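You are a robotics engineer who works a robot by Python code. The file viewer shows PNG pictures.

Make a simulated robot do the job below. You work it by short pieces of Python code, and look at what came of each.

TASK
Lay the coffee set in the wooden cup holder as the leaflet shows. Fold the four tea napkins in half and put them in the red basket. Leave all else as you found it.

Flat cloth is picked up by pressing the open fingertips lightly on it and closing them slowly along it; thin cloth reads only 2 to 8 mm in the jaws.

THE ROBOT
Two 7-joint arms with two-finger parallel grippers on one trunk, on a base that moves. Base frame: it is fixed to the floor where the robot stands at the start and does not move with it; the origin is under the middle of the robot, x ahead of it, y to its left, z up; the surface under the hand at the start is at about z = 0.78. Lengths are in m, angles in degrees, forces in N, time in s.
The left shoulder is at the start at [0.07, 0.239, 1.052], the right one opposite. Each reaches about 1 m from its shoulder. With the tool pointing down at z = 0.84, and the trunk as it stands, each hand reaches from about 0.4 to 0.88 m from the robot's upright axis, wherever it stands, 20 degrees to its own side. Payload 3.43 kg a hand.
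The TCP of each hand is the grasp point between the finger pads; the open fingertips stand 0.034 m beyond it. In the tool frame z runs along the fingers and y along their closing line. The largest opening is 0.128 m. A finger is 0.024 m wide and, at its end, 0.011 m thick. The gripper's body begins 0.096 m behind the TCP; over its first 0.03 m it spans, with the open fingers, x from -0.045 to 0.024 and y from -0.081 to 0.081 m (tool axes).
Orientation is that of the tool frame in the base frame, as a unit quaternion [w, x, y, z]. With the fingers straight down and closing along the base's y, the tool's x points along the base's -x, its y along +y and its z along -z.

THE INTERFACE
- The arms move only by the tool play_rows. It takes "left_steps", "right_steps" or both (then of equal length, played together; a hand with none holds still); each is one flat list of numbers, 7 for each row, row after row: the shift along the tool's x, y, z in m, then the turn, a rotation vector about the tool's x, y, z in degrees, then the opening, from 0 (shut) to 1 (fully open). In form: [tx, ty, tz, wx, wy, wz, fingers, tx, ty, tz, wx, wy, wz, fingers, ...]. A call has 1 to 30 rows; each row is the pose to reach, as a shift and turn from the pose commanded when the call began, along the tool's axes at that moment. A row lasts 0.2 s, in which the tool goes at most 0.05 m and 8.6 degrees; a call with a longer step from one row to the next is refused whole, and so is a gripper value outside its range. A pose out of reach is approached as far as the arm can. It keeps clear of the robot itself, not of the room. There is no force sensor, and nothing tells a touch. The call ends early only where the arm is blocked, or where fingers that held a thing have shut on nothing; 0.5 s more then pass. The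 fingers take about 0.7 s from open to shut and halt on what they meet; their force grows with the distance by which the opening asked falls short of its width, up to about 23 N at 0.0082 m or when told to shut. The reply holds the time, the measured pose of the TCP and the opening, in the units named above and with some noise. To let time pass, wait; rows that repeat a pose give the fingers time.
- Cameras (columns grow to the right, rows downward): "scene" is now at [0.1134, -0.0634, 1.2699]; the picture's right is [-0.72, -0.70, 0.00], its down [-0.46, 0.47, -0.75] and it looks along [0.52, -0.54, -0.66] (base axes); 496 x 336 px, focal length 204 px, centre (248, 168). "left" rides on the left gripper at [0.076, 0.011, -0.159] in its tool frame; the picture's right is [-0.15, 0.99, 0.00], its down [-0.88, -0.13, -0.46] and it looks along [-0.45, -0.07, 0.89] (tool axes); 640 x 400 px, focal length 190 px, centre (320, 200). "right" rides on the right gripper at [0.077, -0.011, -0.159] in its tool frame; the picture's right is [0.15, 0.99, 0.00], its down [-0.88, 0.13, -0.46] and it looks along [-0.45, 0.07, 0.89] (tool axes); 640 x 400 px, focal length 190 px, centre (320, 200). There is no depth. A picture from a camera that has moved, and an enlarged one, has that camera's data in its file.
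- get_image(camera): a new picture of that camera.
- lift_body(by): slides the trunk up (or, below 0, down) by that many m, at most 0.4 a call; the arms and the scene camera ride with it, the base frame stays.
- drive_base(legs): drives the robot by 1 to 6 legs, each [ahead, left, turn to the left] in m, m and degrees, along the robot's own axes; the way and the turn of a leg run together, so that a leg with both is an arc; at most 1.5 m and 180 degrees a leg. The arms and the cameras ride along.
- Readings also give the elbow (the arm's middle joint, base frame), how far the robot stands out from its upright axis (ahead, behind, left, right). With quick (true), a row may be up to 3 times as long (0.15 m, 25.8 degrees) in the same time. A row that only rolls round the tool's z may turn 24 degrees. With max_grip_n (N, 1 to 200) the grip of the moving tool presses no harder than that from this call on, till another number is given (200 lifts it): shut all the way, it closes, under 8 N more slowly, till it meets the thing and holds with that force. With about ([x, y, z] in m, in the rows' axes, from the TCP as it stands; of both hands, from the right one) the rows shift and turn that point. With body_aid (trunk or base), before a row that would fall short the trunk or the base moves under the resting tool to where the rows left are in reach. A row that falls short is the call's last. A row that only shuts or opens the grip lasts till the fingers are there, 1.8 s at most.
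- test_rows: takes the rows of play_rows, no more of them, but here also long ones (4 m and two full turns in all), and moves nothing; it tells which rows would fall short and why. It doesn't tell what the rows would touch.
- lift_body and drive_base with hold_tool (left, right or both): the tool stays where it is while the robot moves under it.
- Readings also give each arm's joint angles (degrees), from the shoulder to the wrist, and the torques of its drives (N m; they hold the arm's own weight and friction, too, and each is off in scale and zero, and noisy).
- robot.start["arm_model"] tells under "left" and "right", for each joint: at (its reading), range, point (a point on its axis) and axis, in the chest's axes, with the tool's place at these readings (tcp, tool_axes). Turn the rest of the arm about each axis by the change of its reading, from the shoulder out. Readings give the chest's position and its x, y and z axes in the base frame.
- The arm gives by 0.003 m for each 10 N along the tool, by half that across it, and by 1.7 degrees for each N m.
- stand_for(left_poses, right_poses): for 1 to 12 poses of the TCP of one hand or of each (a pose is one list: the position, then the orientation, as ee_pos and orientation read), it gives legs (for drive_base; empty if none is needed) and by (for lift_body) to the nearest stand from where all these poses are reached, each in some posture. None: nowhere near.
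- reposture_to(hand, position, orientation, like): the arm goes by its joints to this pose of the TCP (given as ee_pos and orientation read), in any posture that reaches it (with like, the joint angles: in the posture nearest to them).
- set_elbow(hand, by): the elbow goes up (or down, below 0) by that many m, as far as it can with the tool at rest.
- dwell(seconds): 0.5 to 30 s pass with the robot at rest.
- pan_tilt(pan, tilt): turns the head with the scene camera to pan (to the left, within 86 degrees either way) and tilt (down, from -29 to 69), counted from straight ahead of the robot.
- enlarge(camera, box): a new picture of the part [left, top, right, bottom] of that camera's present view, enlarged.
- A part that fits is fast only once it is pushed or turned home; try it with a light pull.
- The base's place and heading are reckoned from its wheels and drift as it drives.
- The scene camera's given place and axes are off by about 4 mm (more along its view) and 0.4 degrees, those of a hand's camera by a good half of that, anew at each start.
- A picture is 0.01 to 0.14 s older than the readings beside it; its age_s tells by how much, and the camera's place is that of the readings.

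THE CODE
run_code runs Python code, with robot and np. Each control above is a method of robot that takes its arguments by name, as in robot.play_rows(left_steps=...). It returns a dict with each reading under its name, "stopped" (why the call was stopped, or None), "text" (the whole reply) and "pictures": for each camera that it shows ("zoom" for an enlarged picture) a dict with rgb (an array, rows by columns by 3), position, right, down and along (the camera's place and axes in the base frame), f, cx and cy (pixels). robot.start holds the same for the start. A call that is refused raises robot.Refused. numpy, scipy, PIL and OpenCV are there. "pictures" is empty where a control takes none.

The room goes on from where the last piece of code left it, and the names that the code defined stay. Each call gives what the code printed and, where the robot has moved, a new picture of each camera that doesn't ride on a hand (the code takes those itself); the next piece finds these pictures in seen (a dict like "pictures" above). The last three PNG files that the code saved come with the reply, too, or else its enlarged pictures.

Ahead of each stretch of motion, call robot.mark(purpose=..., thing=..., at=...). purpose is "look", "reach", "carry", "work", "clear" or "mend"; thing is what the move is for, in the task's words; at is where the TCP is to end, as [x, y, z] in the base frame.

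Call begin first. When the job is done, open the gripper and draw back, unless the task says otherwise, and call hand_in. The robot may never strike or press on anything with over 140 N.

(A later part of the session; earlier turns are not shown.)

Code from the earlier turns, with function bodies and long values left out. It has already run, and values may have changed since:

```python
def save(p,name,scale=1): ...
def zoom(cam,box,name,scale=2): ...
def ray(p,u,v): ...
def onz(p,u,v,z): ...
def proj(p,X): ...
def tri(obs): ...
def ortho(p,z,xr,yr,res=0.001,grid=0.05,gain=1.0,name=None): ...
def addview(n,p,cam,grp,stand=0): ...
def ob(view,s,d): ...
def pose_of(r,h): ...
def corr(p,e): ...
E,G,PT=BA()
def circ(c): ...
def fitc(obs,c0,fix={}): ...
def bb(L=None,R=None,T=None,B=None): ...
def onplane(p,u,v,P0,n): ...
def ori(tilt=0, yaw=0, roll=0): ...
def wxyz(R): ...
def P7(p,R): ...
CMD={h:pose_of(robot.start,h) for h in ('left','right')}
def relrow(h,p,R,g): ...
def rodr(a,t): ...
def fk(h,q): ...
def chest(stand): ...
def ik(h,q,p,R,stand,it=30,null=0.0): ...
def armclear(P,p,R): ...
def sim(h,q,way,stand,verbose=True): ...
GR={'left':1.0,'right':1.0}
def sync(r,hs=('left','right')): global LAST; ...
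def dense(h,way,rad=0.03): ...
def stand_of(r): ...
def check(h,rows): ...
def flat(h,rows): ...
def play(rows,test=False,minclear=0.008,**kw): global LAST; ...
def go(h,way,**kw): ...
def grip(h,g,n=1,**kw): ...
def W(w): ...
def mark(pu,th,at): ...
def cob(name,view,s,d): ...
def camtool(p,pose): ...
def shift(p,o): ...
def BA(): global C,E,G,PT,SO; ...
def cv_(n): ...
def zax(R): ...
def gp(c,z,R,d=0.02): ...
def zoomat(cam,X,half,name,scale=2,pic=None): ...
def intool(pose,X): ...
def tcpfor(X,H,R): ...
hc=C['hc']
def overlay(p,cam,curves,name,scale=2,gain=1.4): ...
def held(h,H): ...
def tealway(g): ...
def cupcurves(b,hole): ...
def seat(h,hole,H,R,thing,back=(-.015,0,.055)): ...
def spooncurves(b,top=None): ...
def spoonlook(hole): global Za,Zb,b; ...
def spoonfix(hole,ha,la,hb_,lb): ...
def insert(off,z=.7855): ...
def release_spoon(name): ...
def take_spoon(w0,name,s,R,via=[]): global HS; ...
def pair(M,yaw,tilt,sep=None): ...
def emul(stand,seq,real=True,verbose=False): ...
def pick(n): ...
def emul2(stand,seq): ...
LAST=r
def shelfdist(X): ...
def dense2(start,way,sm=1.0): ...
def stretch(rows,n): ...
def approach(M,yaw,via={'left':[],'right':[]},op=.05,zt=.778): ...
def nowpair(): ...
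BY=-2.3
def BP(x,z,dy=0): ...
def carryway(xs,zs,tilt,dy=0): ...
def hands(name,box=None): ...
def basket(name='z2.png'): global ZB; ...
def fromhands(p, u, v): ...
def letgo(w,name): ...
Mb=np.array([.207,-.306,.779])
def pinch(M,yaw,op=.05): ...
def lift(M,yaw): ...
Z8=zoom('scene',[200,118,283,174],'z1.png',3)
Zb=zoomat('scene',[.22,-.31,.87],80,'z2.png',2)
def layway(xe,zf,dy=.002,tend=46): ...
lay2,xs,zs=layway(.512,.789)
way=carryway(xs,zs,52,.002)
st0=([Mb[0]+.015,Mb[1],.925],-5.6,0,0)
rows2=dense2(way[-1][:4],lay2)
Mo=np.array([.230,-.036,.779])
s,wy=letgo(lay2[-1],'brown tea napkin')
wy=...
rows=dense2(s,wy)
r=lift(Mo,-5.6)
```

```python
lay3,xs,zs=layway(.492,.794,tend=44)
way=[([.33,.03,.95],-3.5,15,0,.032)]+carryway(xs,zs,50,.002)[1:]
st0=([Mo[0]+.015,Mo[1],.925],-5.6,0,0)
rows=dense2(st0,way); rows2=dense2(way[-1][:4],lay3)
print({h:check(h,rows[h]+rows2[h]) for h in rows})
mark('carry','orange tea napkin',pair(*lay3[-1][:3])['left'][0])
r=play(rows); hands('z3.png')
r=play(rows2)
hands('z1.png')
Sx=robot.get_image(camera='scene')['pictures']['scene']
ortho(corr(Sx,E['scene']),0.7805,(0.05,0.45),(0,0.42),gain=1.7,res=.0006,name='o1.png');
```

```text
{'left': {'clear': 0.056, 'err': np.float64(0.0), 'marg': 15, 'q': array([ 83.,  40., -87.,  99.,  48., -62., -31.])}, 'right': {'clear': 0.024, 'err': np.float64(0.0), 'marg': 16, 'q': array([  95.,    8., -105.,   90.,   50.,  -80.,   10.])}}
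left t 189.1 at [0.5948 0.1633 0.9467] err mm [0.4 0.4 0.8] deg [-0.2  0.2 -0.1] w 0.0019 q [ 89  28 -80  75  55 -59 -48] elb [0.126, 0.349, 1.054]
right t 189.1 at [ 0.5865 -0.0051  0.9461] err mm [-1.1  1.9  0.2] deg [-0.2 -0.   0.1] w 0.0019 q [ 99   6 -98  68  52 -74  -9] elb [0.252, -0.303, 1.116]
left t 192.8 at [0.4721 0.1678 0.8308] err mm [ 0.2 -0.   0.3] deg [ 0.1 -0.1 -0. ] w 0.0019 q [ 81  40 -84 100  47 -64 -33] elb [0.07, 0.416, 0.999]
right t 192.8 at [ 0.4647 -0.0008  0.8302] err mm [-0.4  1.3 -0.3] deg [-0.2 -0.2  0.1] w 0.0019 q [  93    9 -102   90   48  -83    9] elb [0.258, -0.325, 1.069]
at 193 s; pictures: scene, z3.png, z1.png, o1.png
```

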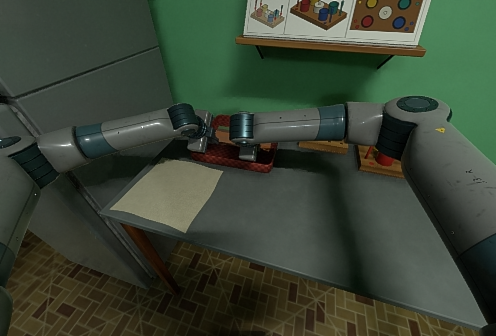

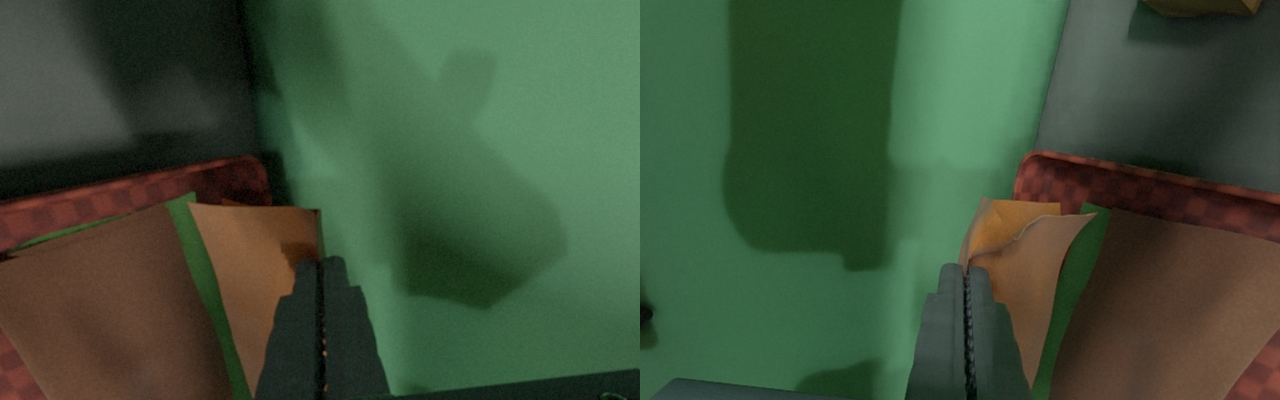

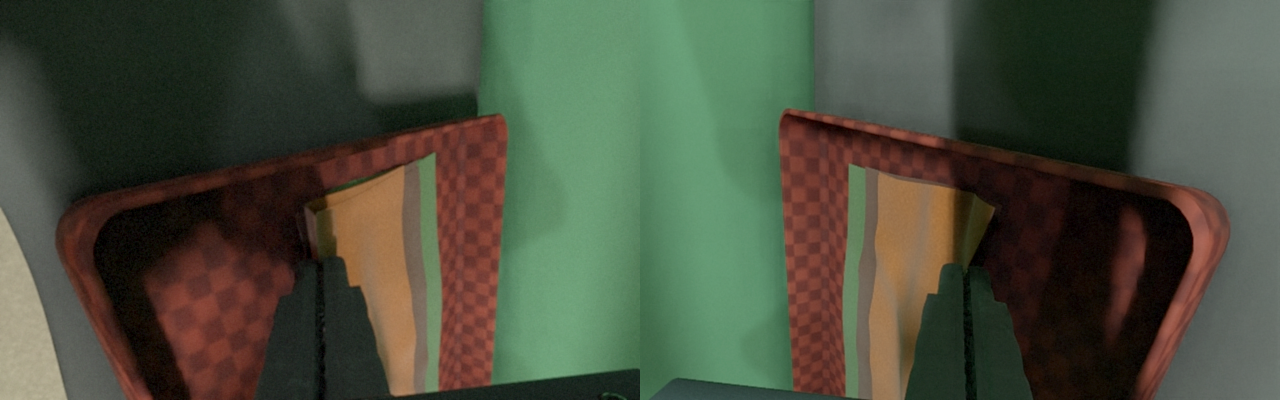

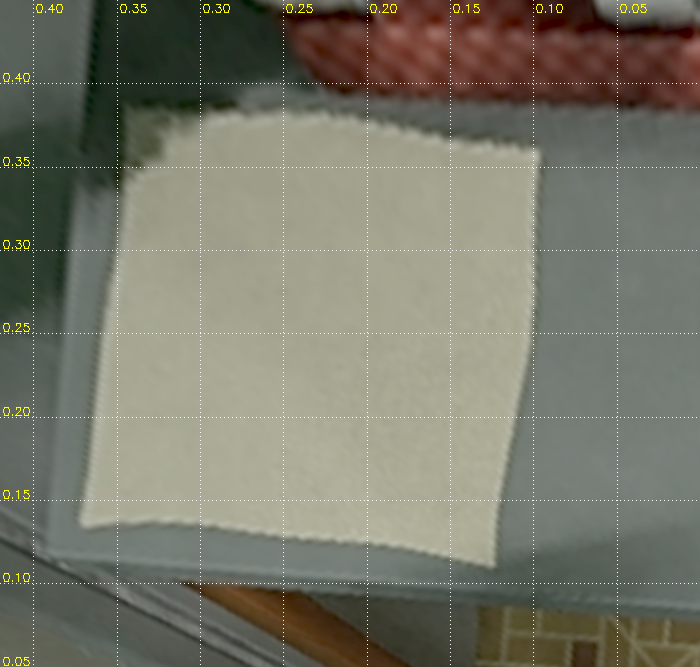

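```python
Me=np.array([.253,.232,.779])
s,wy=letgo(lay3[-1],'orange tea napkin')
wy+=[([.36,.13,.868],-3,14,W(.045),.04),([Me[0]+.012,Me[1]-.01,.835],-5.6,0,W(.05),.04),([Me[0],Me[1],.79],-5.6,0,W(.05),.022),([Me[0],Me[1],.779],-5.6,0,W(.05),.006)]
rows=dense2(s,wy); play(rows,test=True)
q=LAST['left_joint angles']; st=stand_of(LAST)
for p,R,g_ in rows['left']:
    q,e,P=ik('left',q,p,R,st); print(P[3].round(2),P[5].round(2),np.round(armclear(P,p,R),3))
```

```text
left t 193.5 at [0.4722 0.1677 0.8319] err mm [ 0.3 -0.1  0.4] deg [ 0.1 -0.  -0. ] w 0.0201 q [ 81  40 -84 100  47 -64 -33] elb [0.07, 0.416, 0.999]
right t 193.5 at [ 0.4648 -0.0005  0.8317] err mm [-0.3  1.6  0.2] deg [ 0.  -0.   0.1] w 0.0198 q [  93    9 -102   90   49  -82    9] elb [0.258, -0.326, 1.07]
left 17 {'clear': 0.047, 'err': np.float64(0.0), 'marg': 19, 'q': array([ 88.,  57., -87., 103.,  89., -91., -58.])}
right 17 {'clear': 0.115, 'err': np.float64(0.0), 'marg': 14, 'q': array([ 89.,  -9., -90.,  76.,  90., -90.,   9.])}
every row is in reach
[0.07 0.42 1.  ] [0.3  0.17 1.01] [0.058 0.929]
[0.07 0.42 1.  ] [0.3  0.17 1.01] [0.056 0.933]
[0.07 0.43 1.01] [0.29 0.17 1.03] [0.054 0.944]
[0.07 0.43 1.03] [0.29 0.17 1.07] [0.053 0.963]
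[0.06 0.43 1.05] [0.29 0.18 1.09] [0.051 0.976]
[0.06 0.44 1.05] [0.29 0.19 1.1 ] [0.05  0.981]
[0.06 0.44 1.06] [0.29 0.2  1.11] [0.05  0.981]
[0.05 0.44 1.07] [0.3  0.21 1.12] [0.05  0.981]
[0.05 0.45 1.07] [0.3  0.23 1.13] [0.05  0.981]
[0.03 0.46 1.07] [0.29 0.25 1.12] [0.052 0.981]
[0.01 0.47 1.07] [0.28 0.28 1.12] [0.05  0.981]
[-0.    0.49  1.06] [0.28 0.3  1.11] [0.049 0.981]
[-0.01  0.49  1.06] [0.27 0.31 1.09] [0.047 0.981]
[-0.02  0.5   1.05] [0.26 0.31 1.07] [0.047 0.981]
[-0.02  0.5   1.05] [0.26 0.32 1.06] [0.048 0.976]
[-0.02  0.5   1.04] [0.26 0.32 1.05] [0.048 0.974]
[-0.02  0.5   1.04] [0.26 0.32 1.05] [0.048 0.973]
at 194 s; pictures: scene
```

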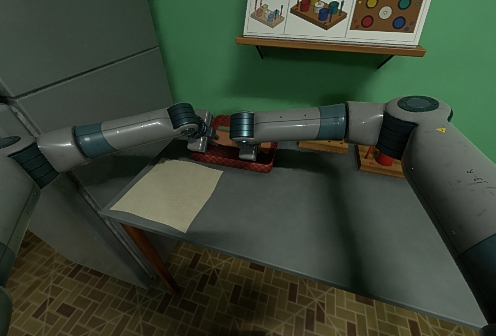

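```python
mark('reach','beige tea napkin',pair(Me,-5.6,0)['left'][0])
r=play(rows)
mark('work','beige tea napkin',pair([Me[0]+.015,Me[1],.925],-5.6,0)['left'][0])
r=pinch(Me,-5.6)
hands('z3.png',[240,120,400,220])
assert min(r['left_grip_width'],r['right_grip_width'])>.001
r=lift(Me,-5.6)
hands('z1.png',[272,115,368,175]); basket()
```

```text
left t 197.2 at [0.2615 0.3165 0.8155] err mm [ 0.2 -0.1  2.5] deg [-0.  -0.2 -0.1] w 0.048 q [ 88  57 -86 103  89 -92 -58] elb [-0.028, 0.496, 1.043]
right t 197.2 at [0.2434 0.1487 0.815 ] err mm [-1.3  1.3  2. ] deg [-0.  -0.2  0. ] w 0.048 q [ 88 -10 -87  76  87 -92   9] elb [0.227, -0.192, 1.04]
left t 204.7 at [0.2616 0.3165 0.8155] err mm [ 0.3 -0.1  2.3] deg [-0.  -0.2 -0.2] w 0.0019 q [ 88  57 -86 103  89 -92 -58] elb [-0.028, 0.496, 1.042]
right t 204.7 at [0.2435 0.1487 0.8149] err mm [-1.2  1.3  1.7] deg [-0.2  0.   0. ] w 0.0053 q [ 88 -10 -87  76  87 -93   9] elb [0.227, -0.191, 1.039]
left t 207.2 at [0.2764 0.3169 0.9596] err mm [0.1 0.3 0.6] deg [-0.1 -0.1 -0.2] w 0.0019 q [ 100   53  -82   96   98 -105  -59] elb [-0.008, 0.48, 1.104]
right t 207.2 at [0.2592 0.149  0.9593] err mm [-0.5  1.6  0.3] deg [-0.1  0.1  0. ] w 0.0019 q [ 100  -11  -79   68   95 -102    4] elb [0.216, -0.182, 1.126]
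at 208 s; pictures: scene, z3.png, z1.png, z2.png
```

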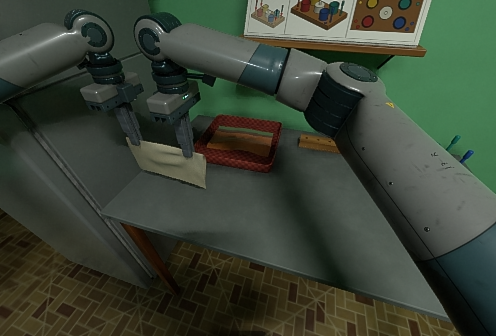

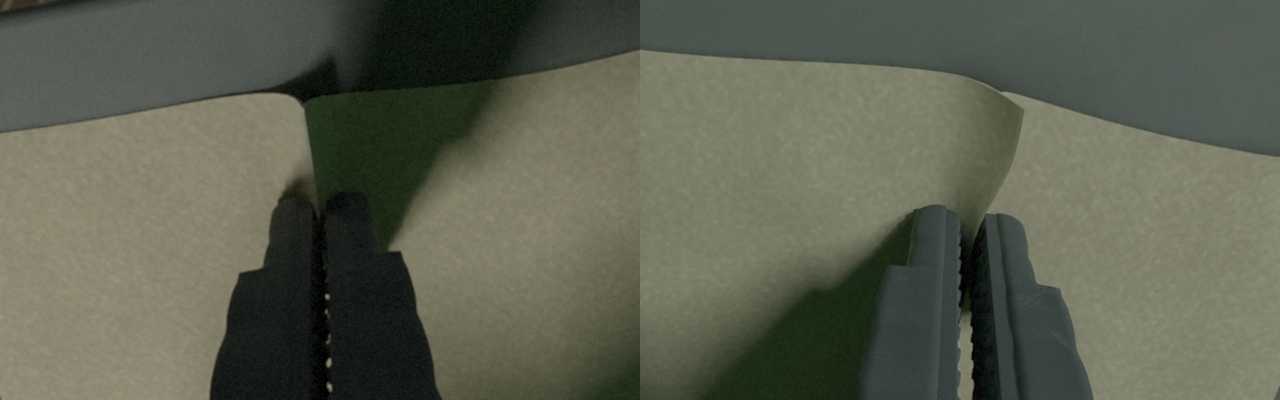

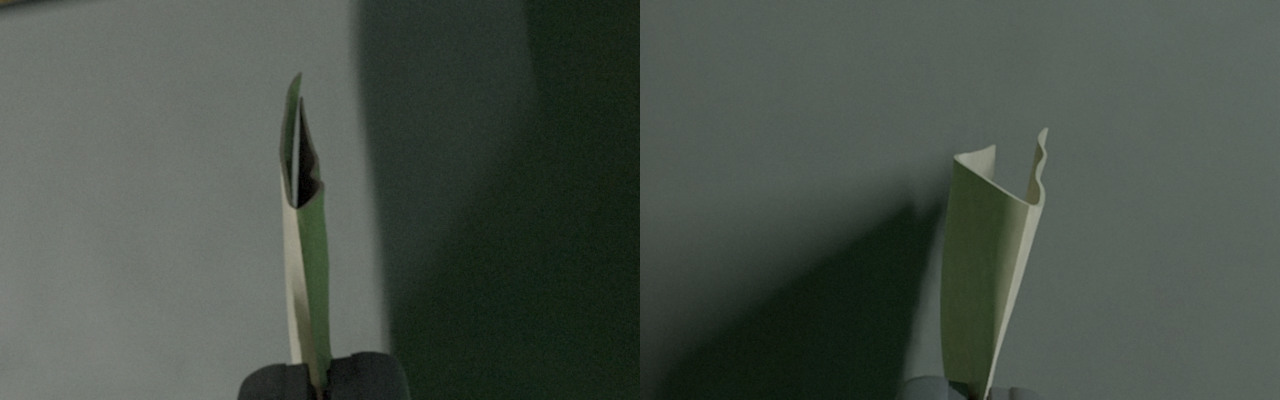

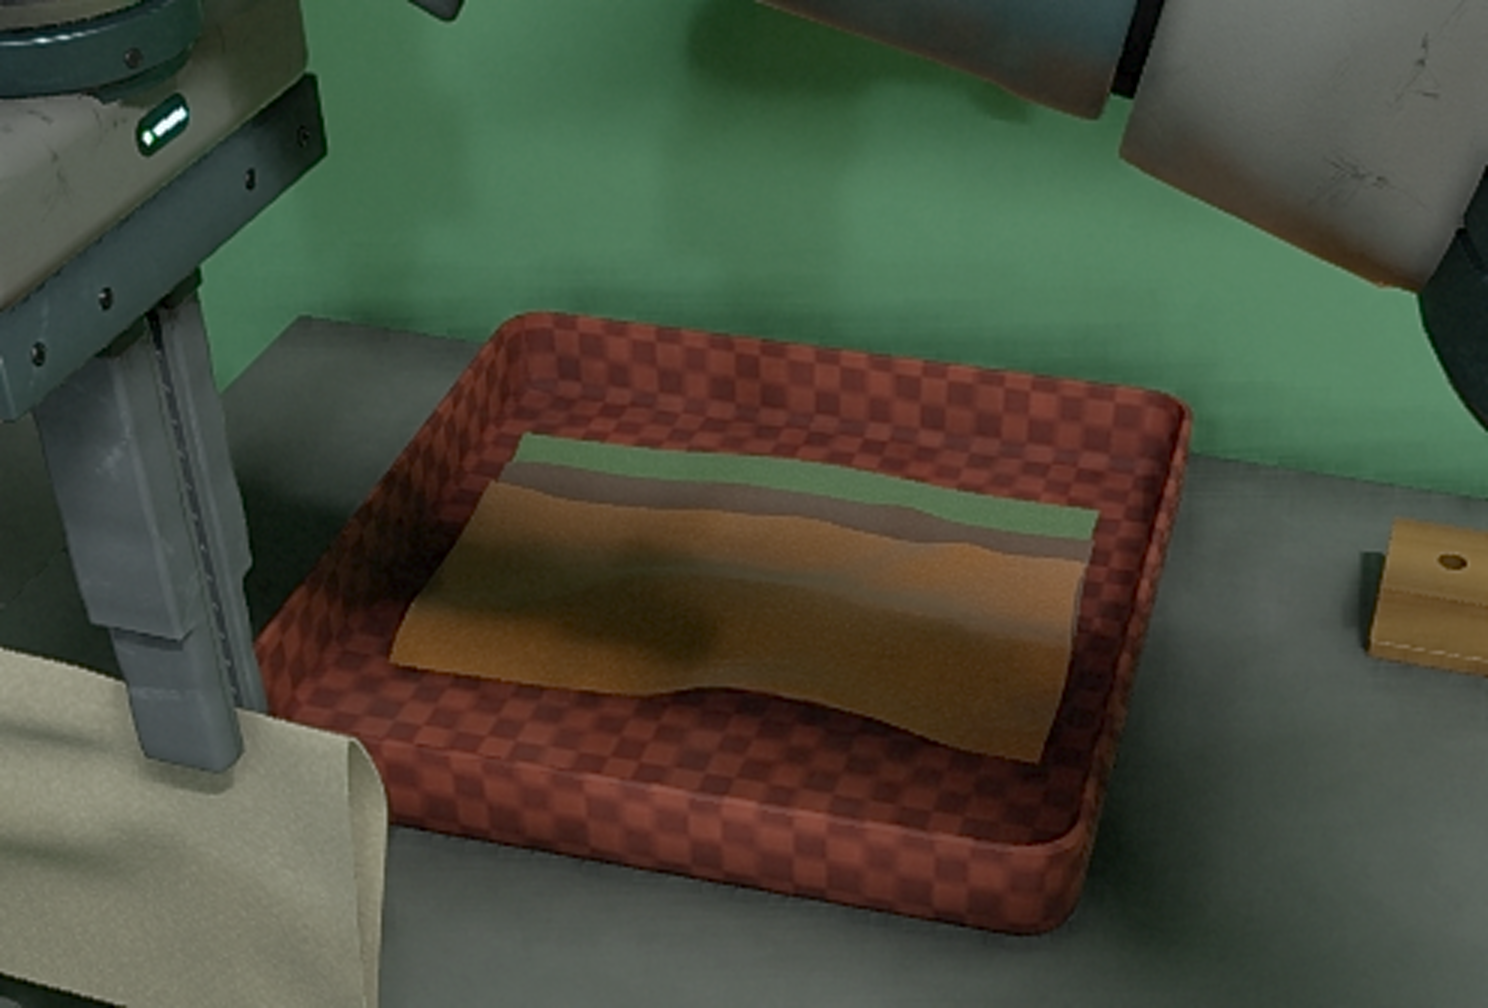

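```python
xe=.466; xs=xe+.125; zs=.93
lay4=[(BP(xs-.017,zs-.016,.002),BY,47,0,.012),(BP(xs-.058,zs-.054,.002),BY,45,0,.015),(BP(xe+.024,.831,.002),BY,42,0,.015),(BP(xe,.804,.002),BY,41,0,.012)]
way=[([.35,.15,.952],-3.5,14,0,.032),(BP(.45,.952,.01),BY,34,0,.034),(BP(xs-.05,.945,.002),BY,45,0,.03),(BP(xs,zs,.002),BY,48,0,.018)]
st0=([Me[0]+.015,Me[1],.925],-5.6,0,0)
rows=dense2(st0,way); rows2=dense2(way[-1][:4],lay4)
print({h:check(h,rows[h]+rows2[h]) for h in rows})
mark('carry','beige tea napkin',pair(*lay4[-1][:3])['left'][0])
r=play(rows); hands('z3.png')
r=play(rows2)
hands('z1.png')
```

```text
{'left': {'clear': 0.049, 'err': np.float64(0.0), 'marg': 11, 'q': array([ 83.,  41., -87., 103.,  51., -65., -31.])}, 'right': {'clear': 0.013, 'err': np.float64(0.0), 'marg': 14, 'q': array([  94.,    9., -103.,   93.,   53.,  -83.,   11.])}}
left t 211.3 at [0.5694 0.1635 0.9536] err mm [ 0.2 -0.4  0.8] deg [ 0.1 -0.1 -0.2] w 0.0019 q [ 90  31 -81  80  57 -62 -46] elb [0.117, 0.364, 1.061]
right t 211.3 at [ 0.5618 -0.0047  0.9534] err mm [-0.6  1.3  0.6] deg [-0.4  0.  -0.2] w 0.0019 q [100   7 -96  72  53 -78  -9] elb [0.251, -0.31, 1.121]
left t 215.1 at [0.4473 0.1687 0.8301] err mm [ 0.  -0.1  0.4] deg [ 0.  -0.3 -0. ] w 0.0019 q [ 82  41 -84 104  50 -67 -32] elb [0.062, 0.425, 1.006]
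right t 215.1 at [0.4398 0.0003 0.8298] err mm [-0.6  1.4  0.1] deg [-0.  -0.1  0. ] w 0.0019 q [  92    9 -100   93   50  -86    9] elb [0.258, -0.328, 1.066]
at 215 s; pictures: scene, z3.png, z1.png
```

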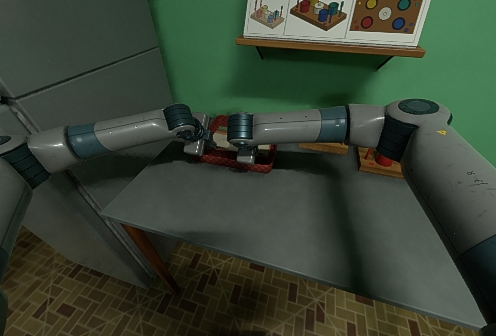

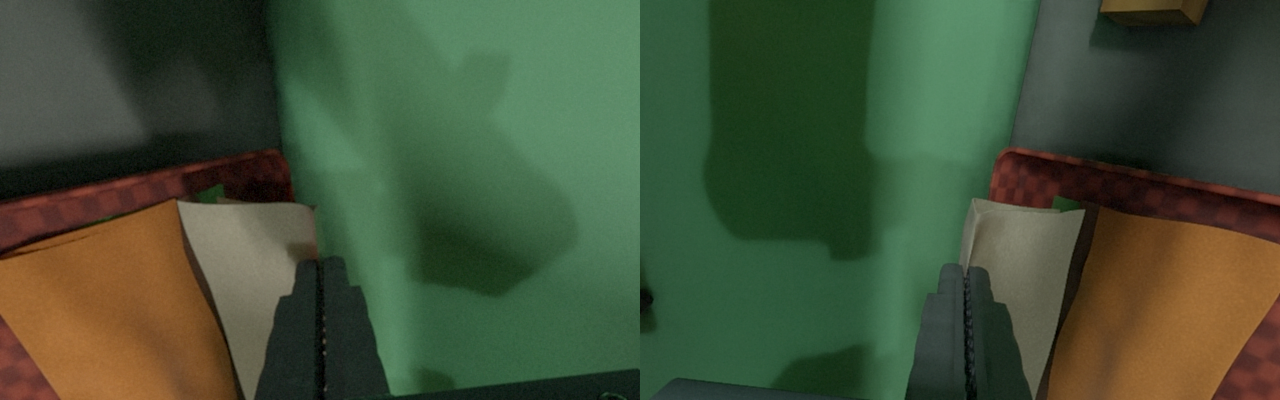

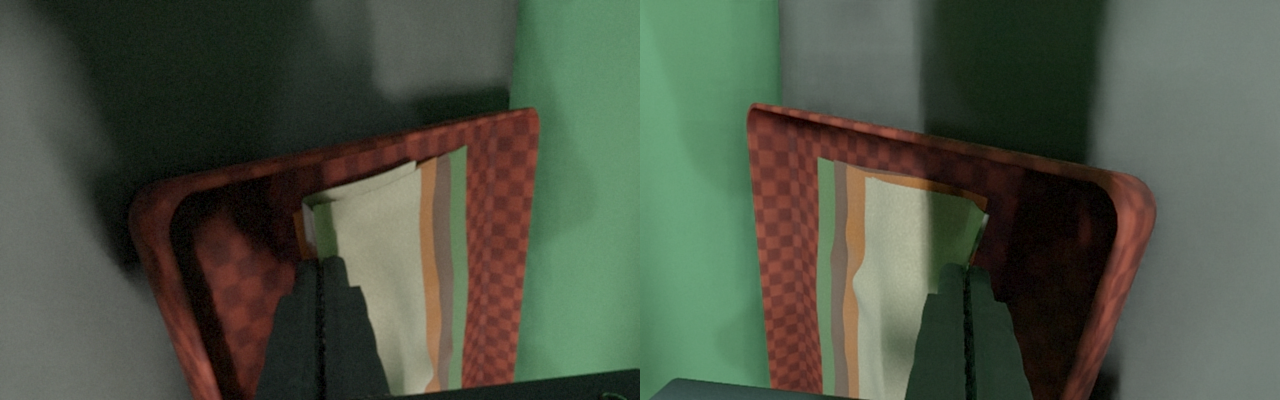

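```python
s,wy=letgo(lay4[-1],'beige tea napkin')
rows=dense2(s,wy)
sv=dict(CMD),dict(GR)
for h in rows: CMD[h]=rows[h][-1][:2]; GR[h]=rows[h][-1][2]
ex={'left':dense('left',[([.29,.23,.96],ori(5,-80),1.0,.04)]),'right':dense('right',[([.28,-.17,.96],ori(5,70),1.0,.045)])}
CMD.update(sv[0]); GR.update(sv[1])
n=max(len(v) for v in ex.values()); rows={h:rows[h]+stretch(ex[h],n) for h in rows}
play(rows,test=True)
mark('clear','beige tea napkin',[.29,.23,.96])
r=play(rows)
Z9=zoom('scene',[188,112,288,180],'z1.png',3); overlay(Z9,'scene',[],'z1.png',3,gain=1.6)
ortho(corr(Z9,E['scene']),0.795,(0.36,0.74),(-0.12,0.28),res=.0005,gain=1.7,name='o1.png')
Zb=zoomat('scene',[*hc[:2],.84],66,'z2.png',3)
```

```text
left t 215.6 at [0.4473 0.1686 0.8308] err mm [ 0.  -0.2  0.1] deg [-0.1 -0.1  0. ] w 0.0201 q [ 82  41 -84 104  50 -67 -32] elb [0.062, 0.425, 1.006]
right t 215.6 at [0.4397 0.0001 0.8305] err mm [-0.7  1.2 -0.2] deg [-0.2 -0.1  0.1] w 0.0198 q [  93    9 -100   93   51  -86    9] elb [0.258, -0.328, 1.066]
left 12 {'clear': 0.05, 'err': np.float64(0.0), 'marg': 14, 'q': array([  98.,   47.,  -80.,   98.,  101., -101.,  -35.])}
right 12 {'clear': 0.109, 'err': np.float64(0.0), 'marg': 18, 'q': array([100.,  35., -80., 111., 102., -96.,  16.])}
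every row is in reach
left t 218.6 at [0.29   0.23   0.9616] err mm [0.  0.  1.6] deg [ 0.  -0.1 -0.2] w 0.128 q [  98   47  -78   98  100 -102  -35] elb [0.031, 0.453, 1.1]
right t 218.6 at [ 0.2792 -0.1688  0.9604] err mm [-0.8  1.2  0.4] deg [ 0.1 -0.2  0. ] w 0.128 q [ 98  34 -77 112 101 -99  18] elb [0.223, -0.514, 1.111]
at 219 s; pictures: scene, z1.png, o1.png, z2.png
```

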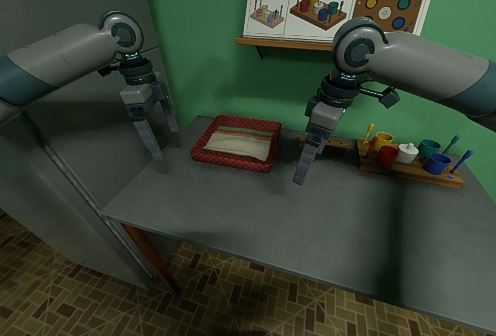

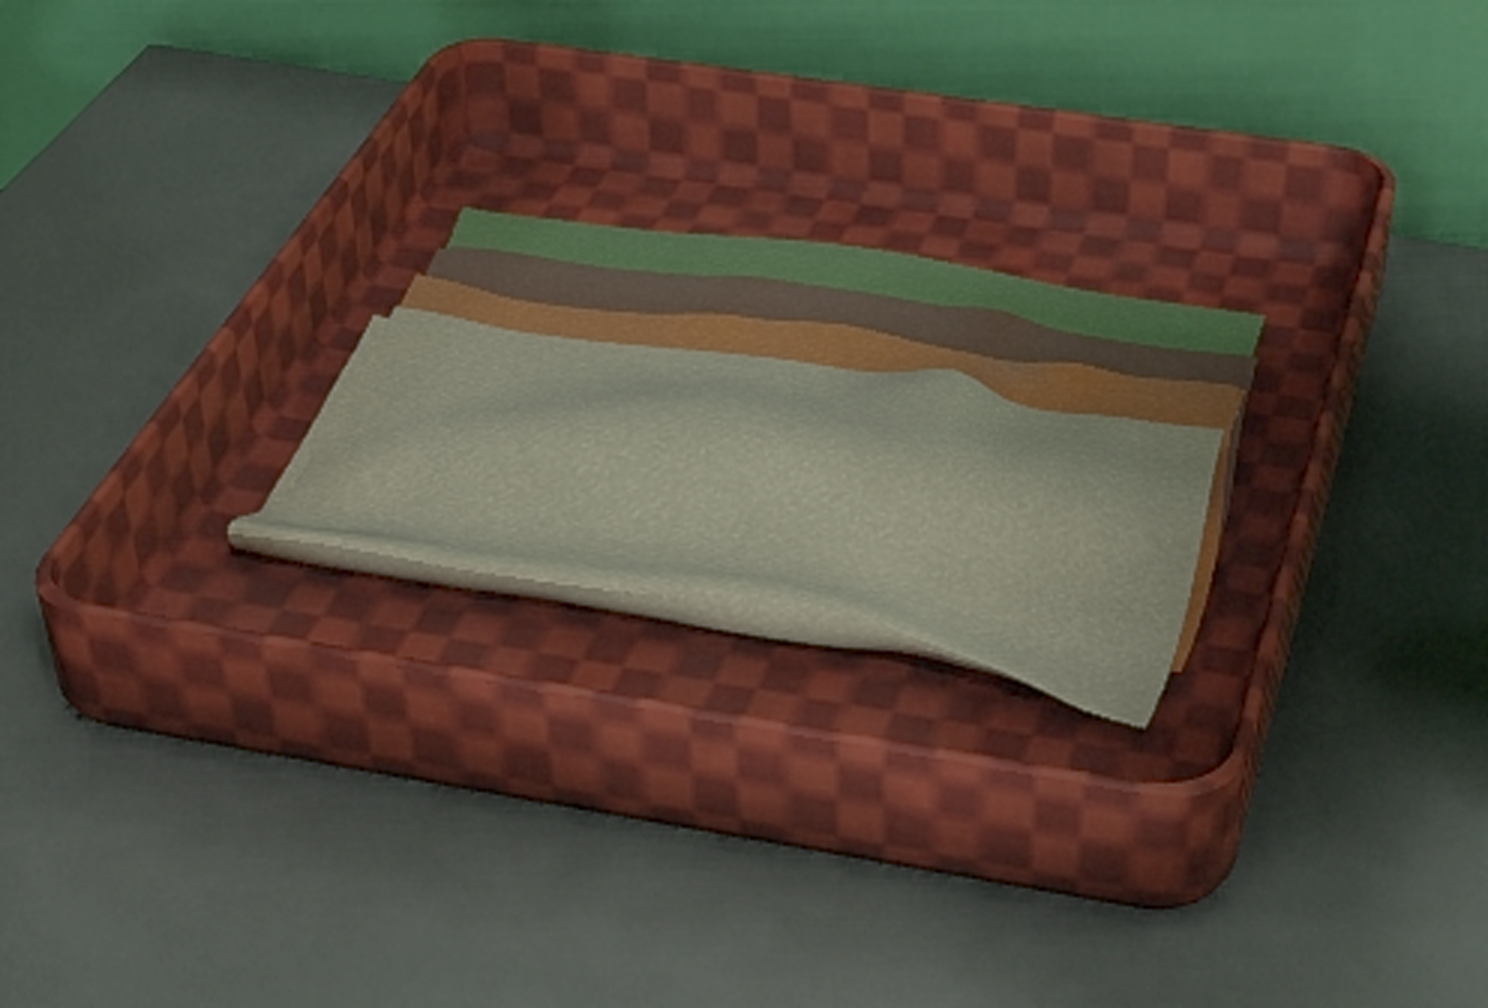

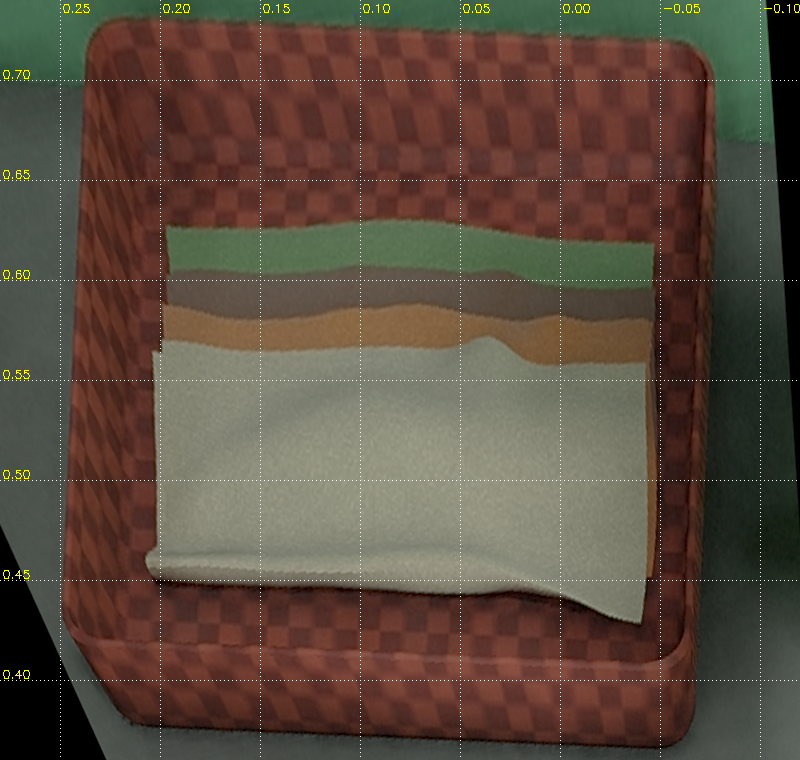

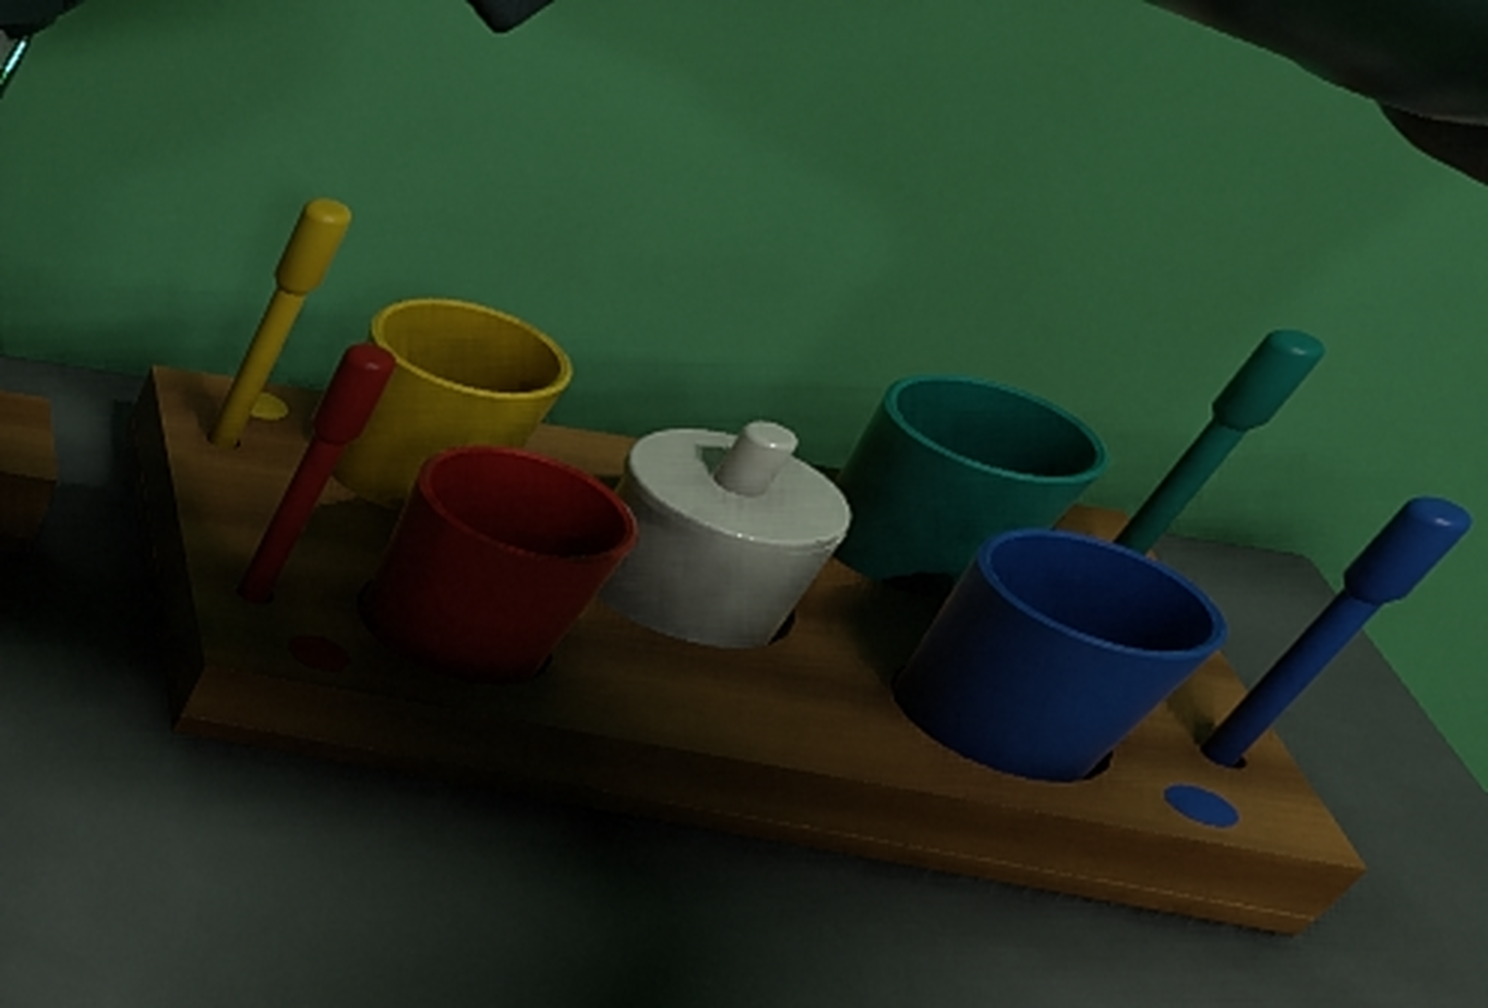

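```python
pl=zoomat('left',[.52,.09,.80],112,'z1.png'); overlay(pl,'left',[],'z1.png',2,gain=1.5)
pr=zoomat('right',[.52,.03,.80],112,'z2.png'); overlay(pr,'right',[],'z2.png',2,gain=1.5)
```

```text
at 219 s; pictures: z1.png, z2.png
```

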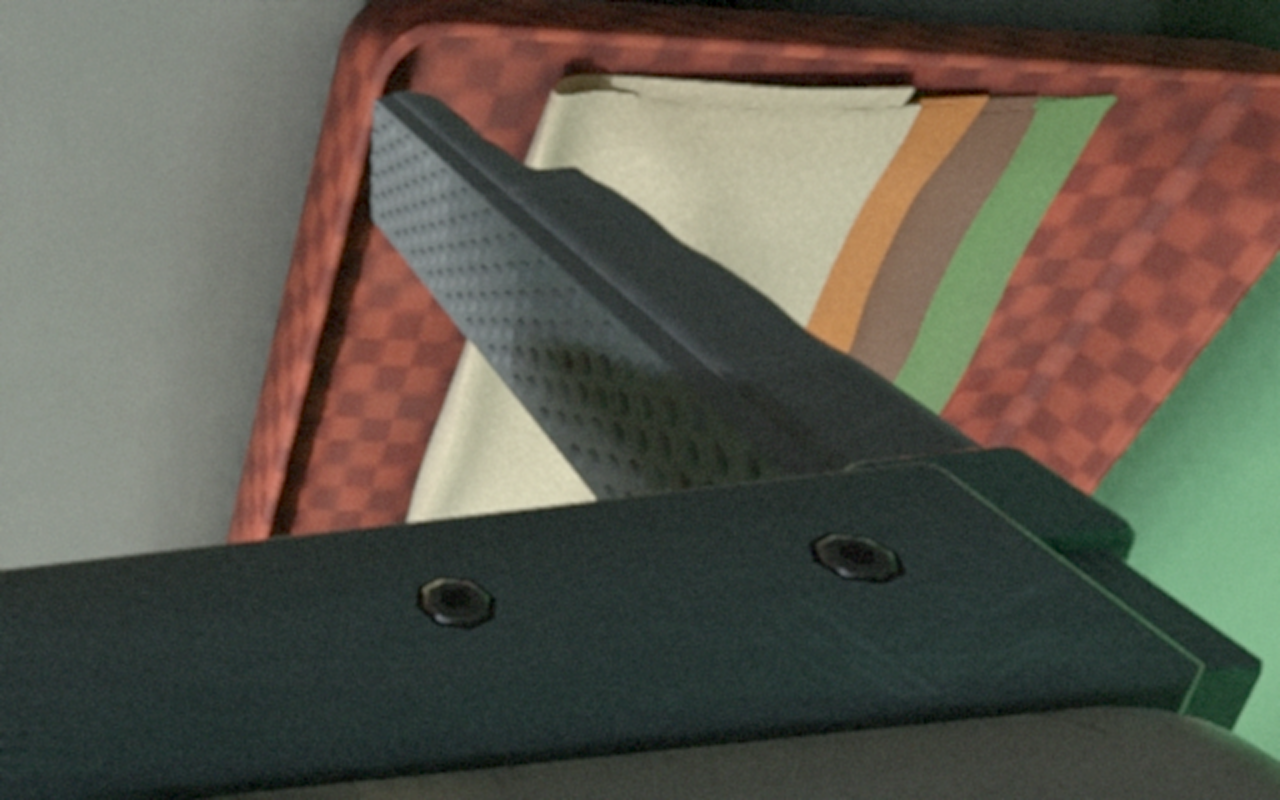

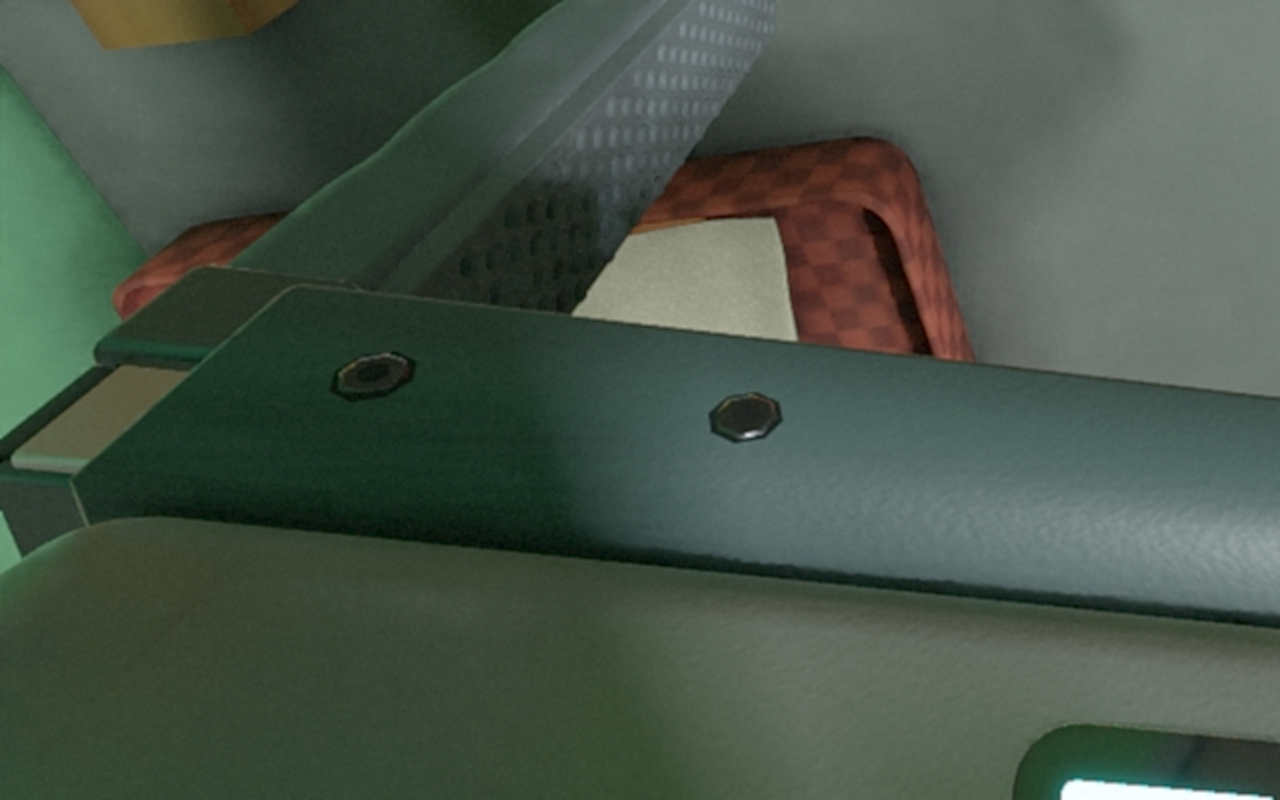

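Request:
hand_in()

```text
Handed in.
```

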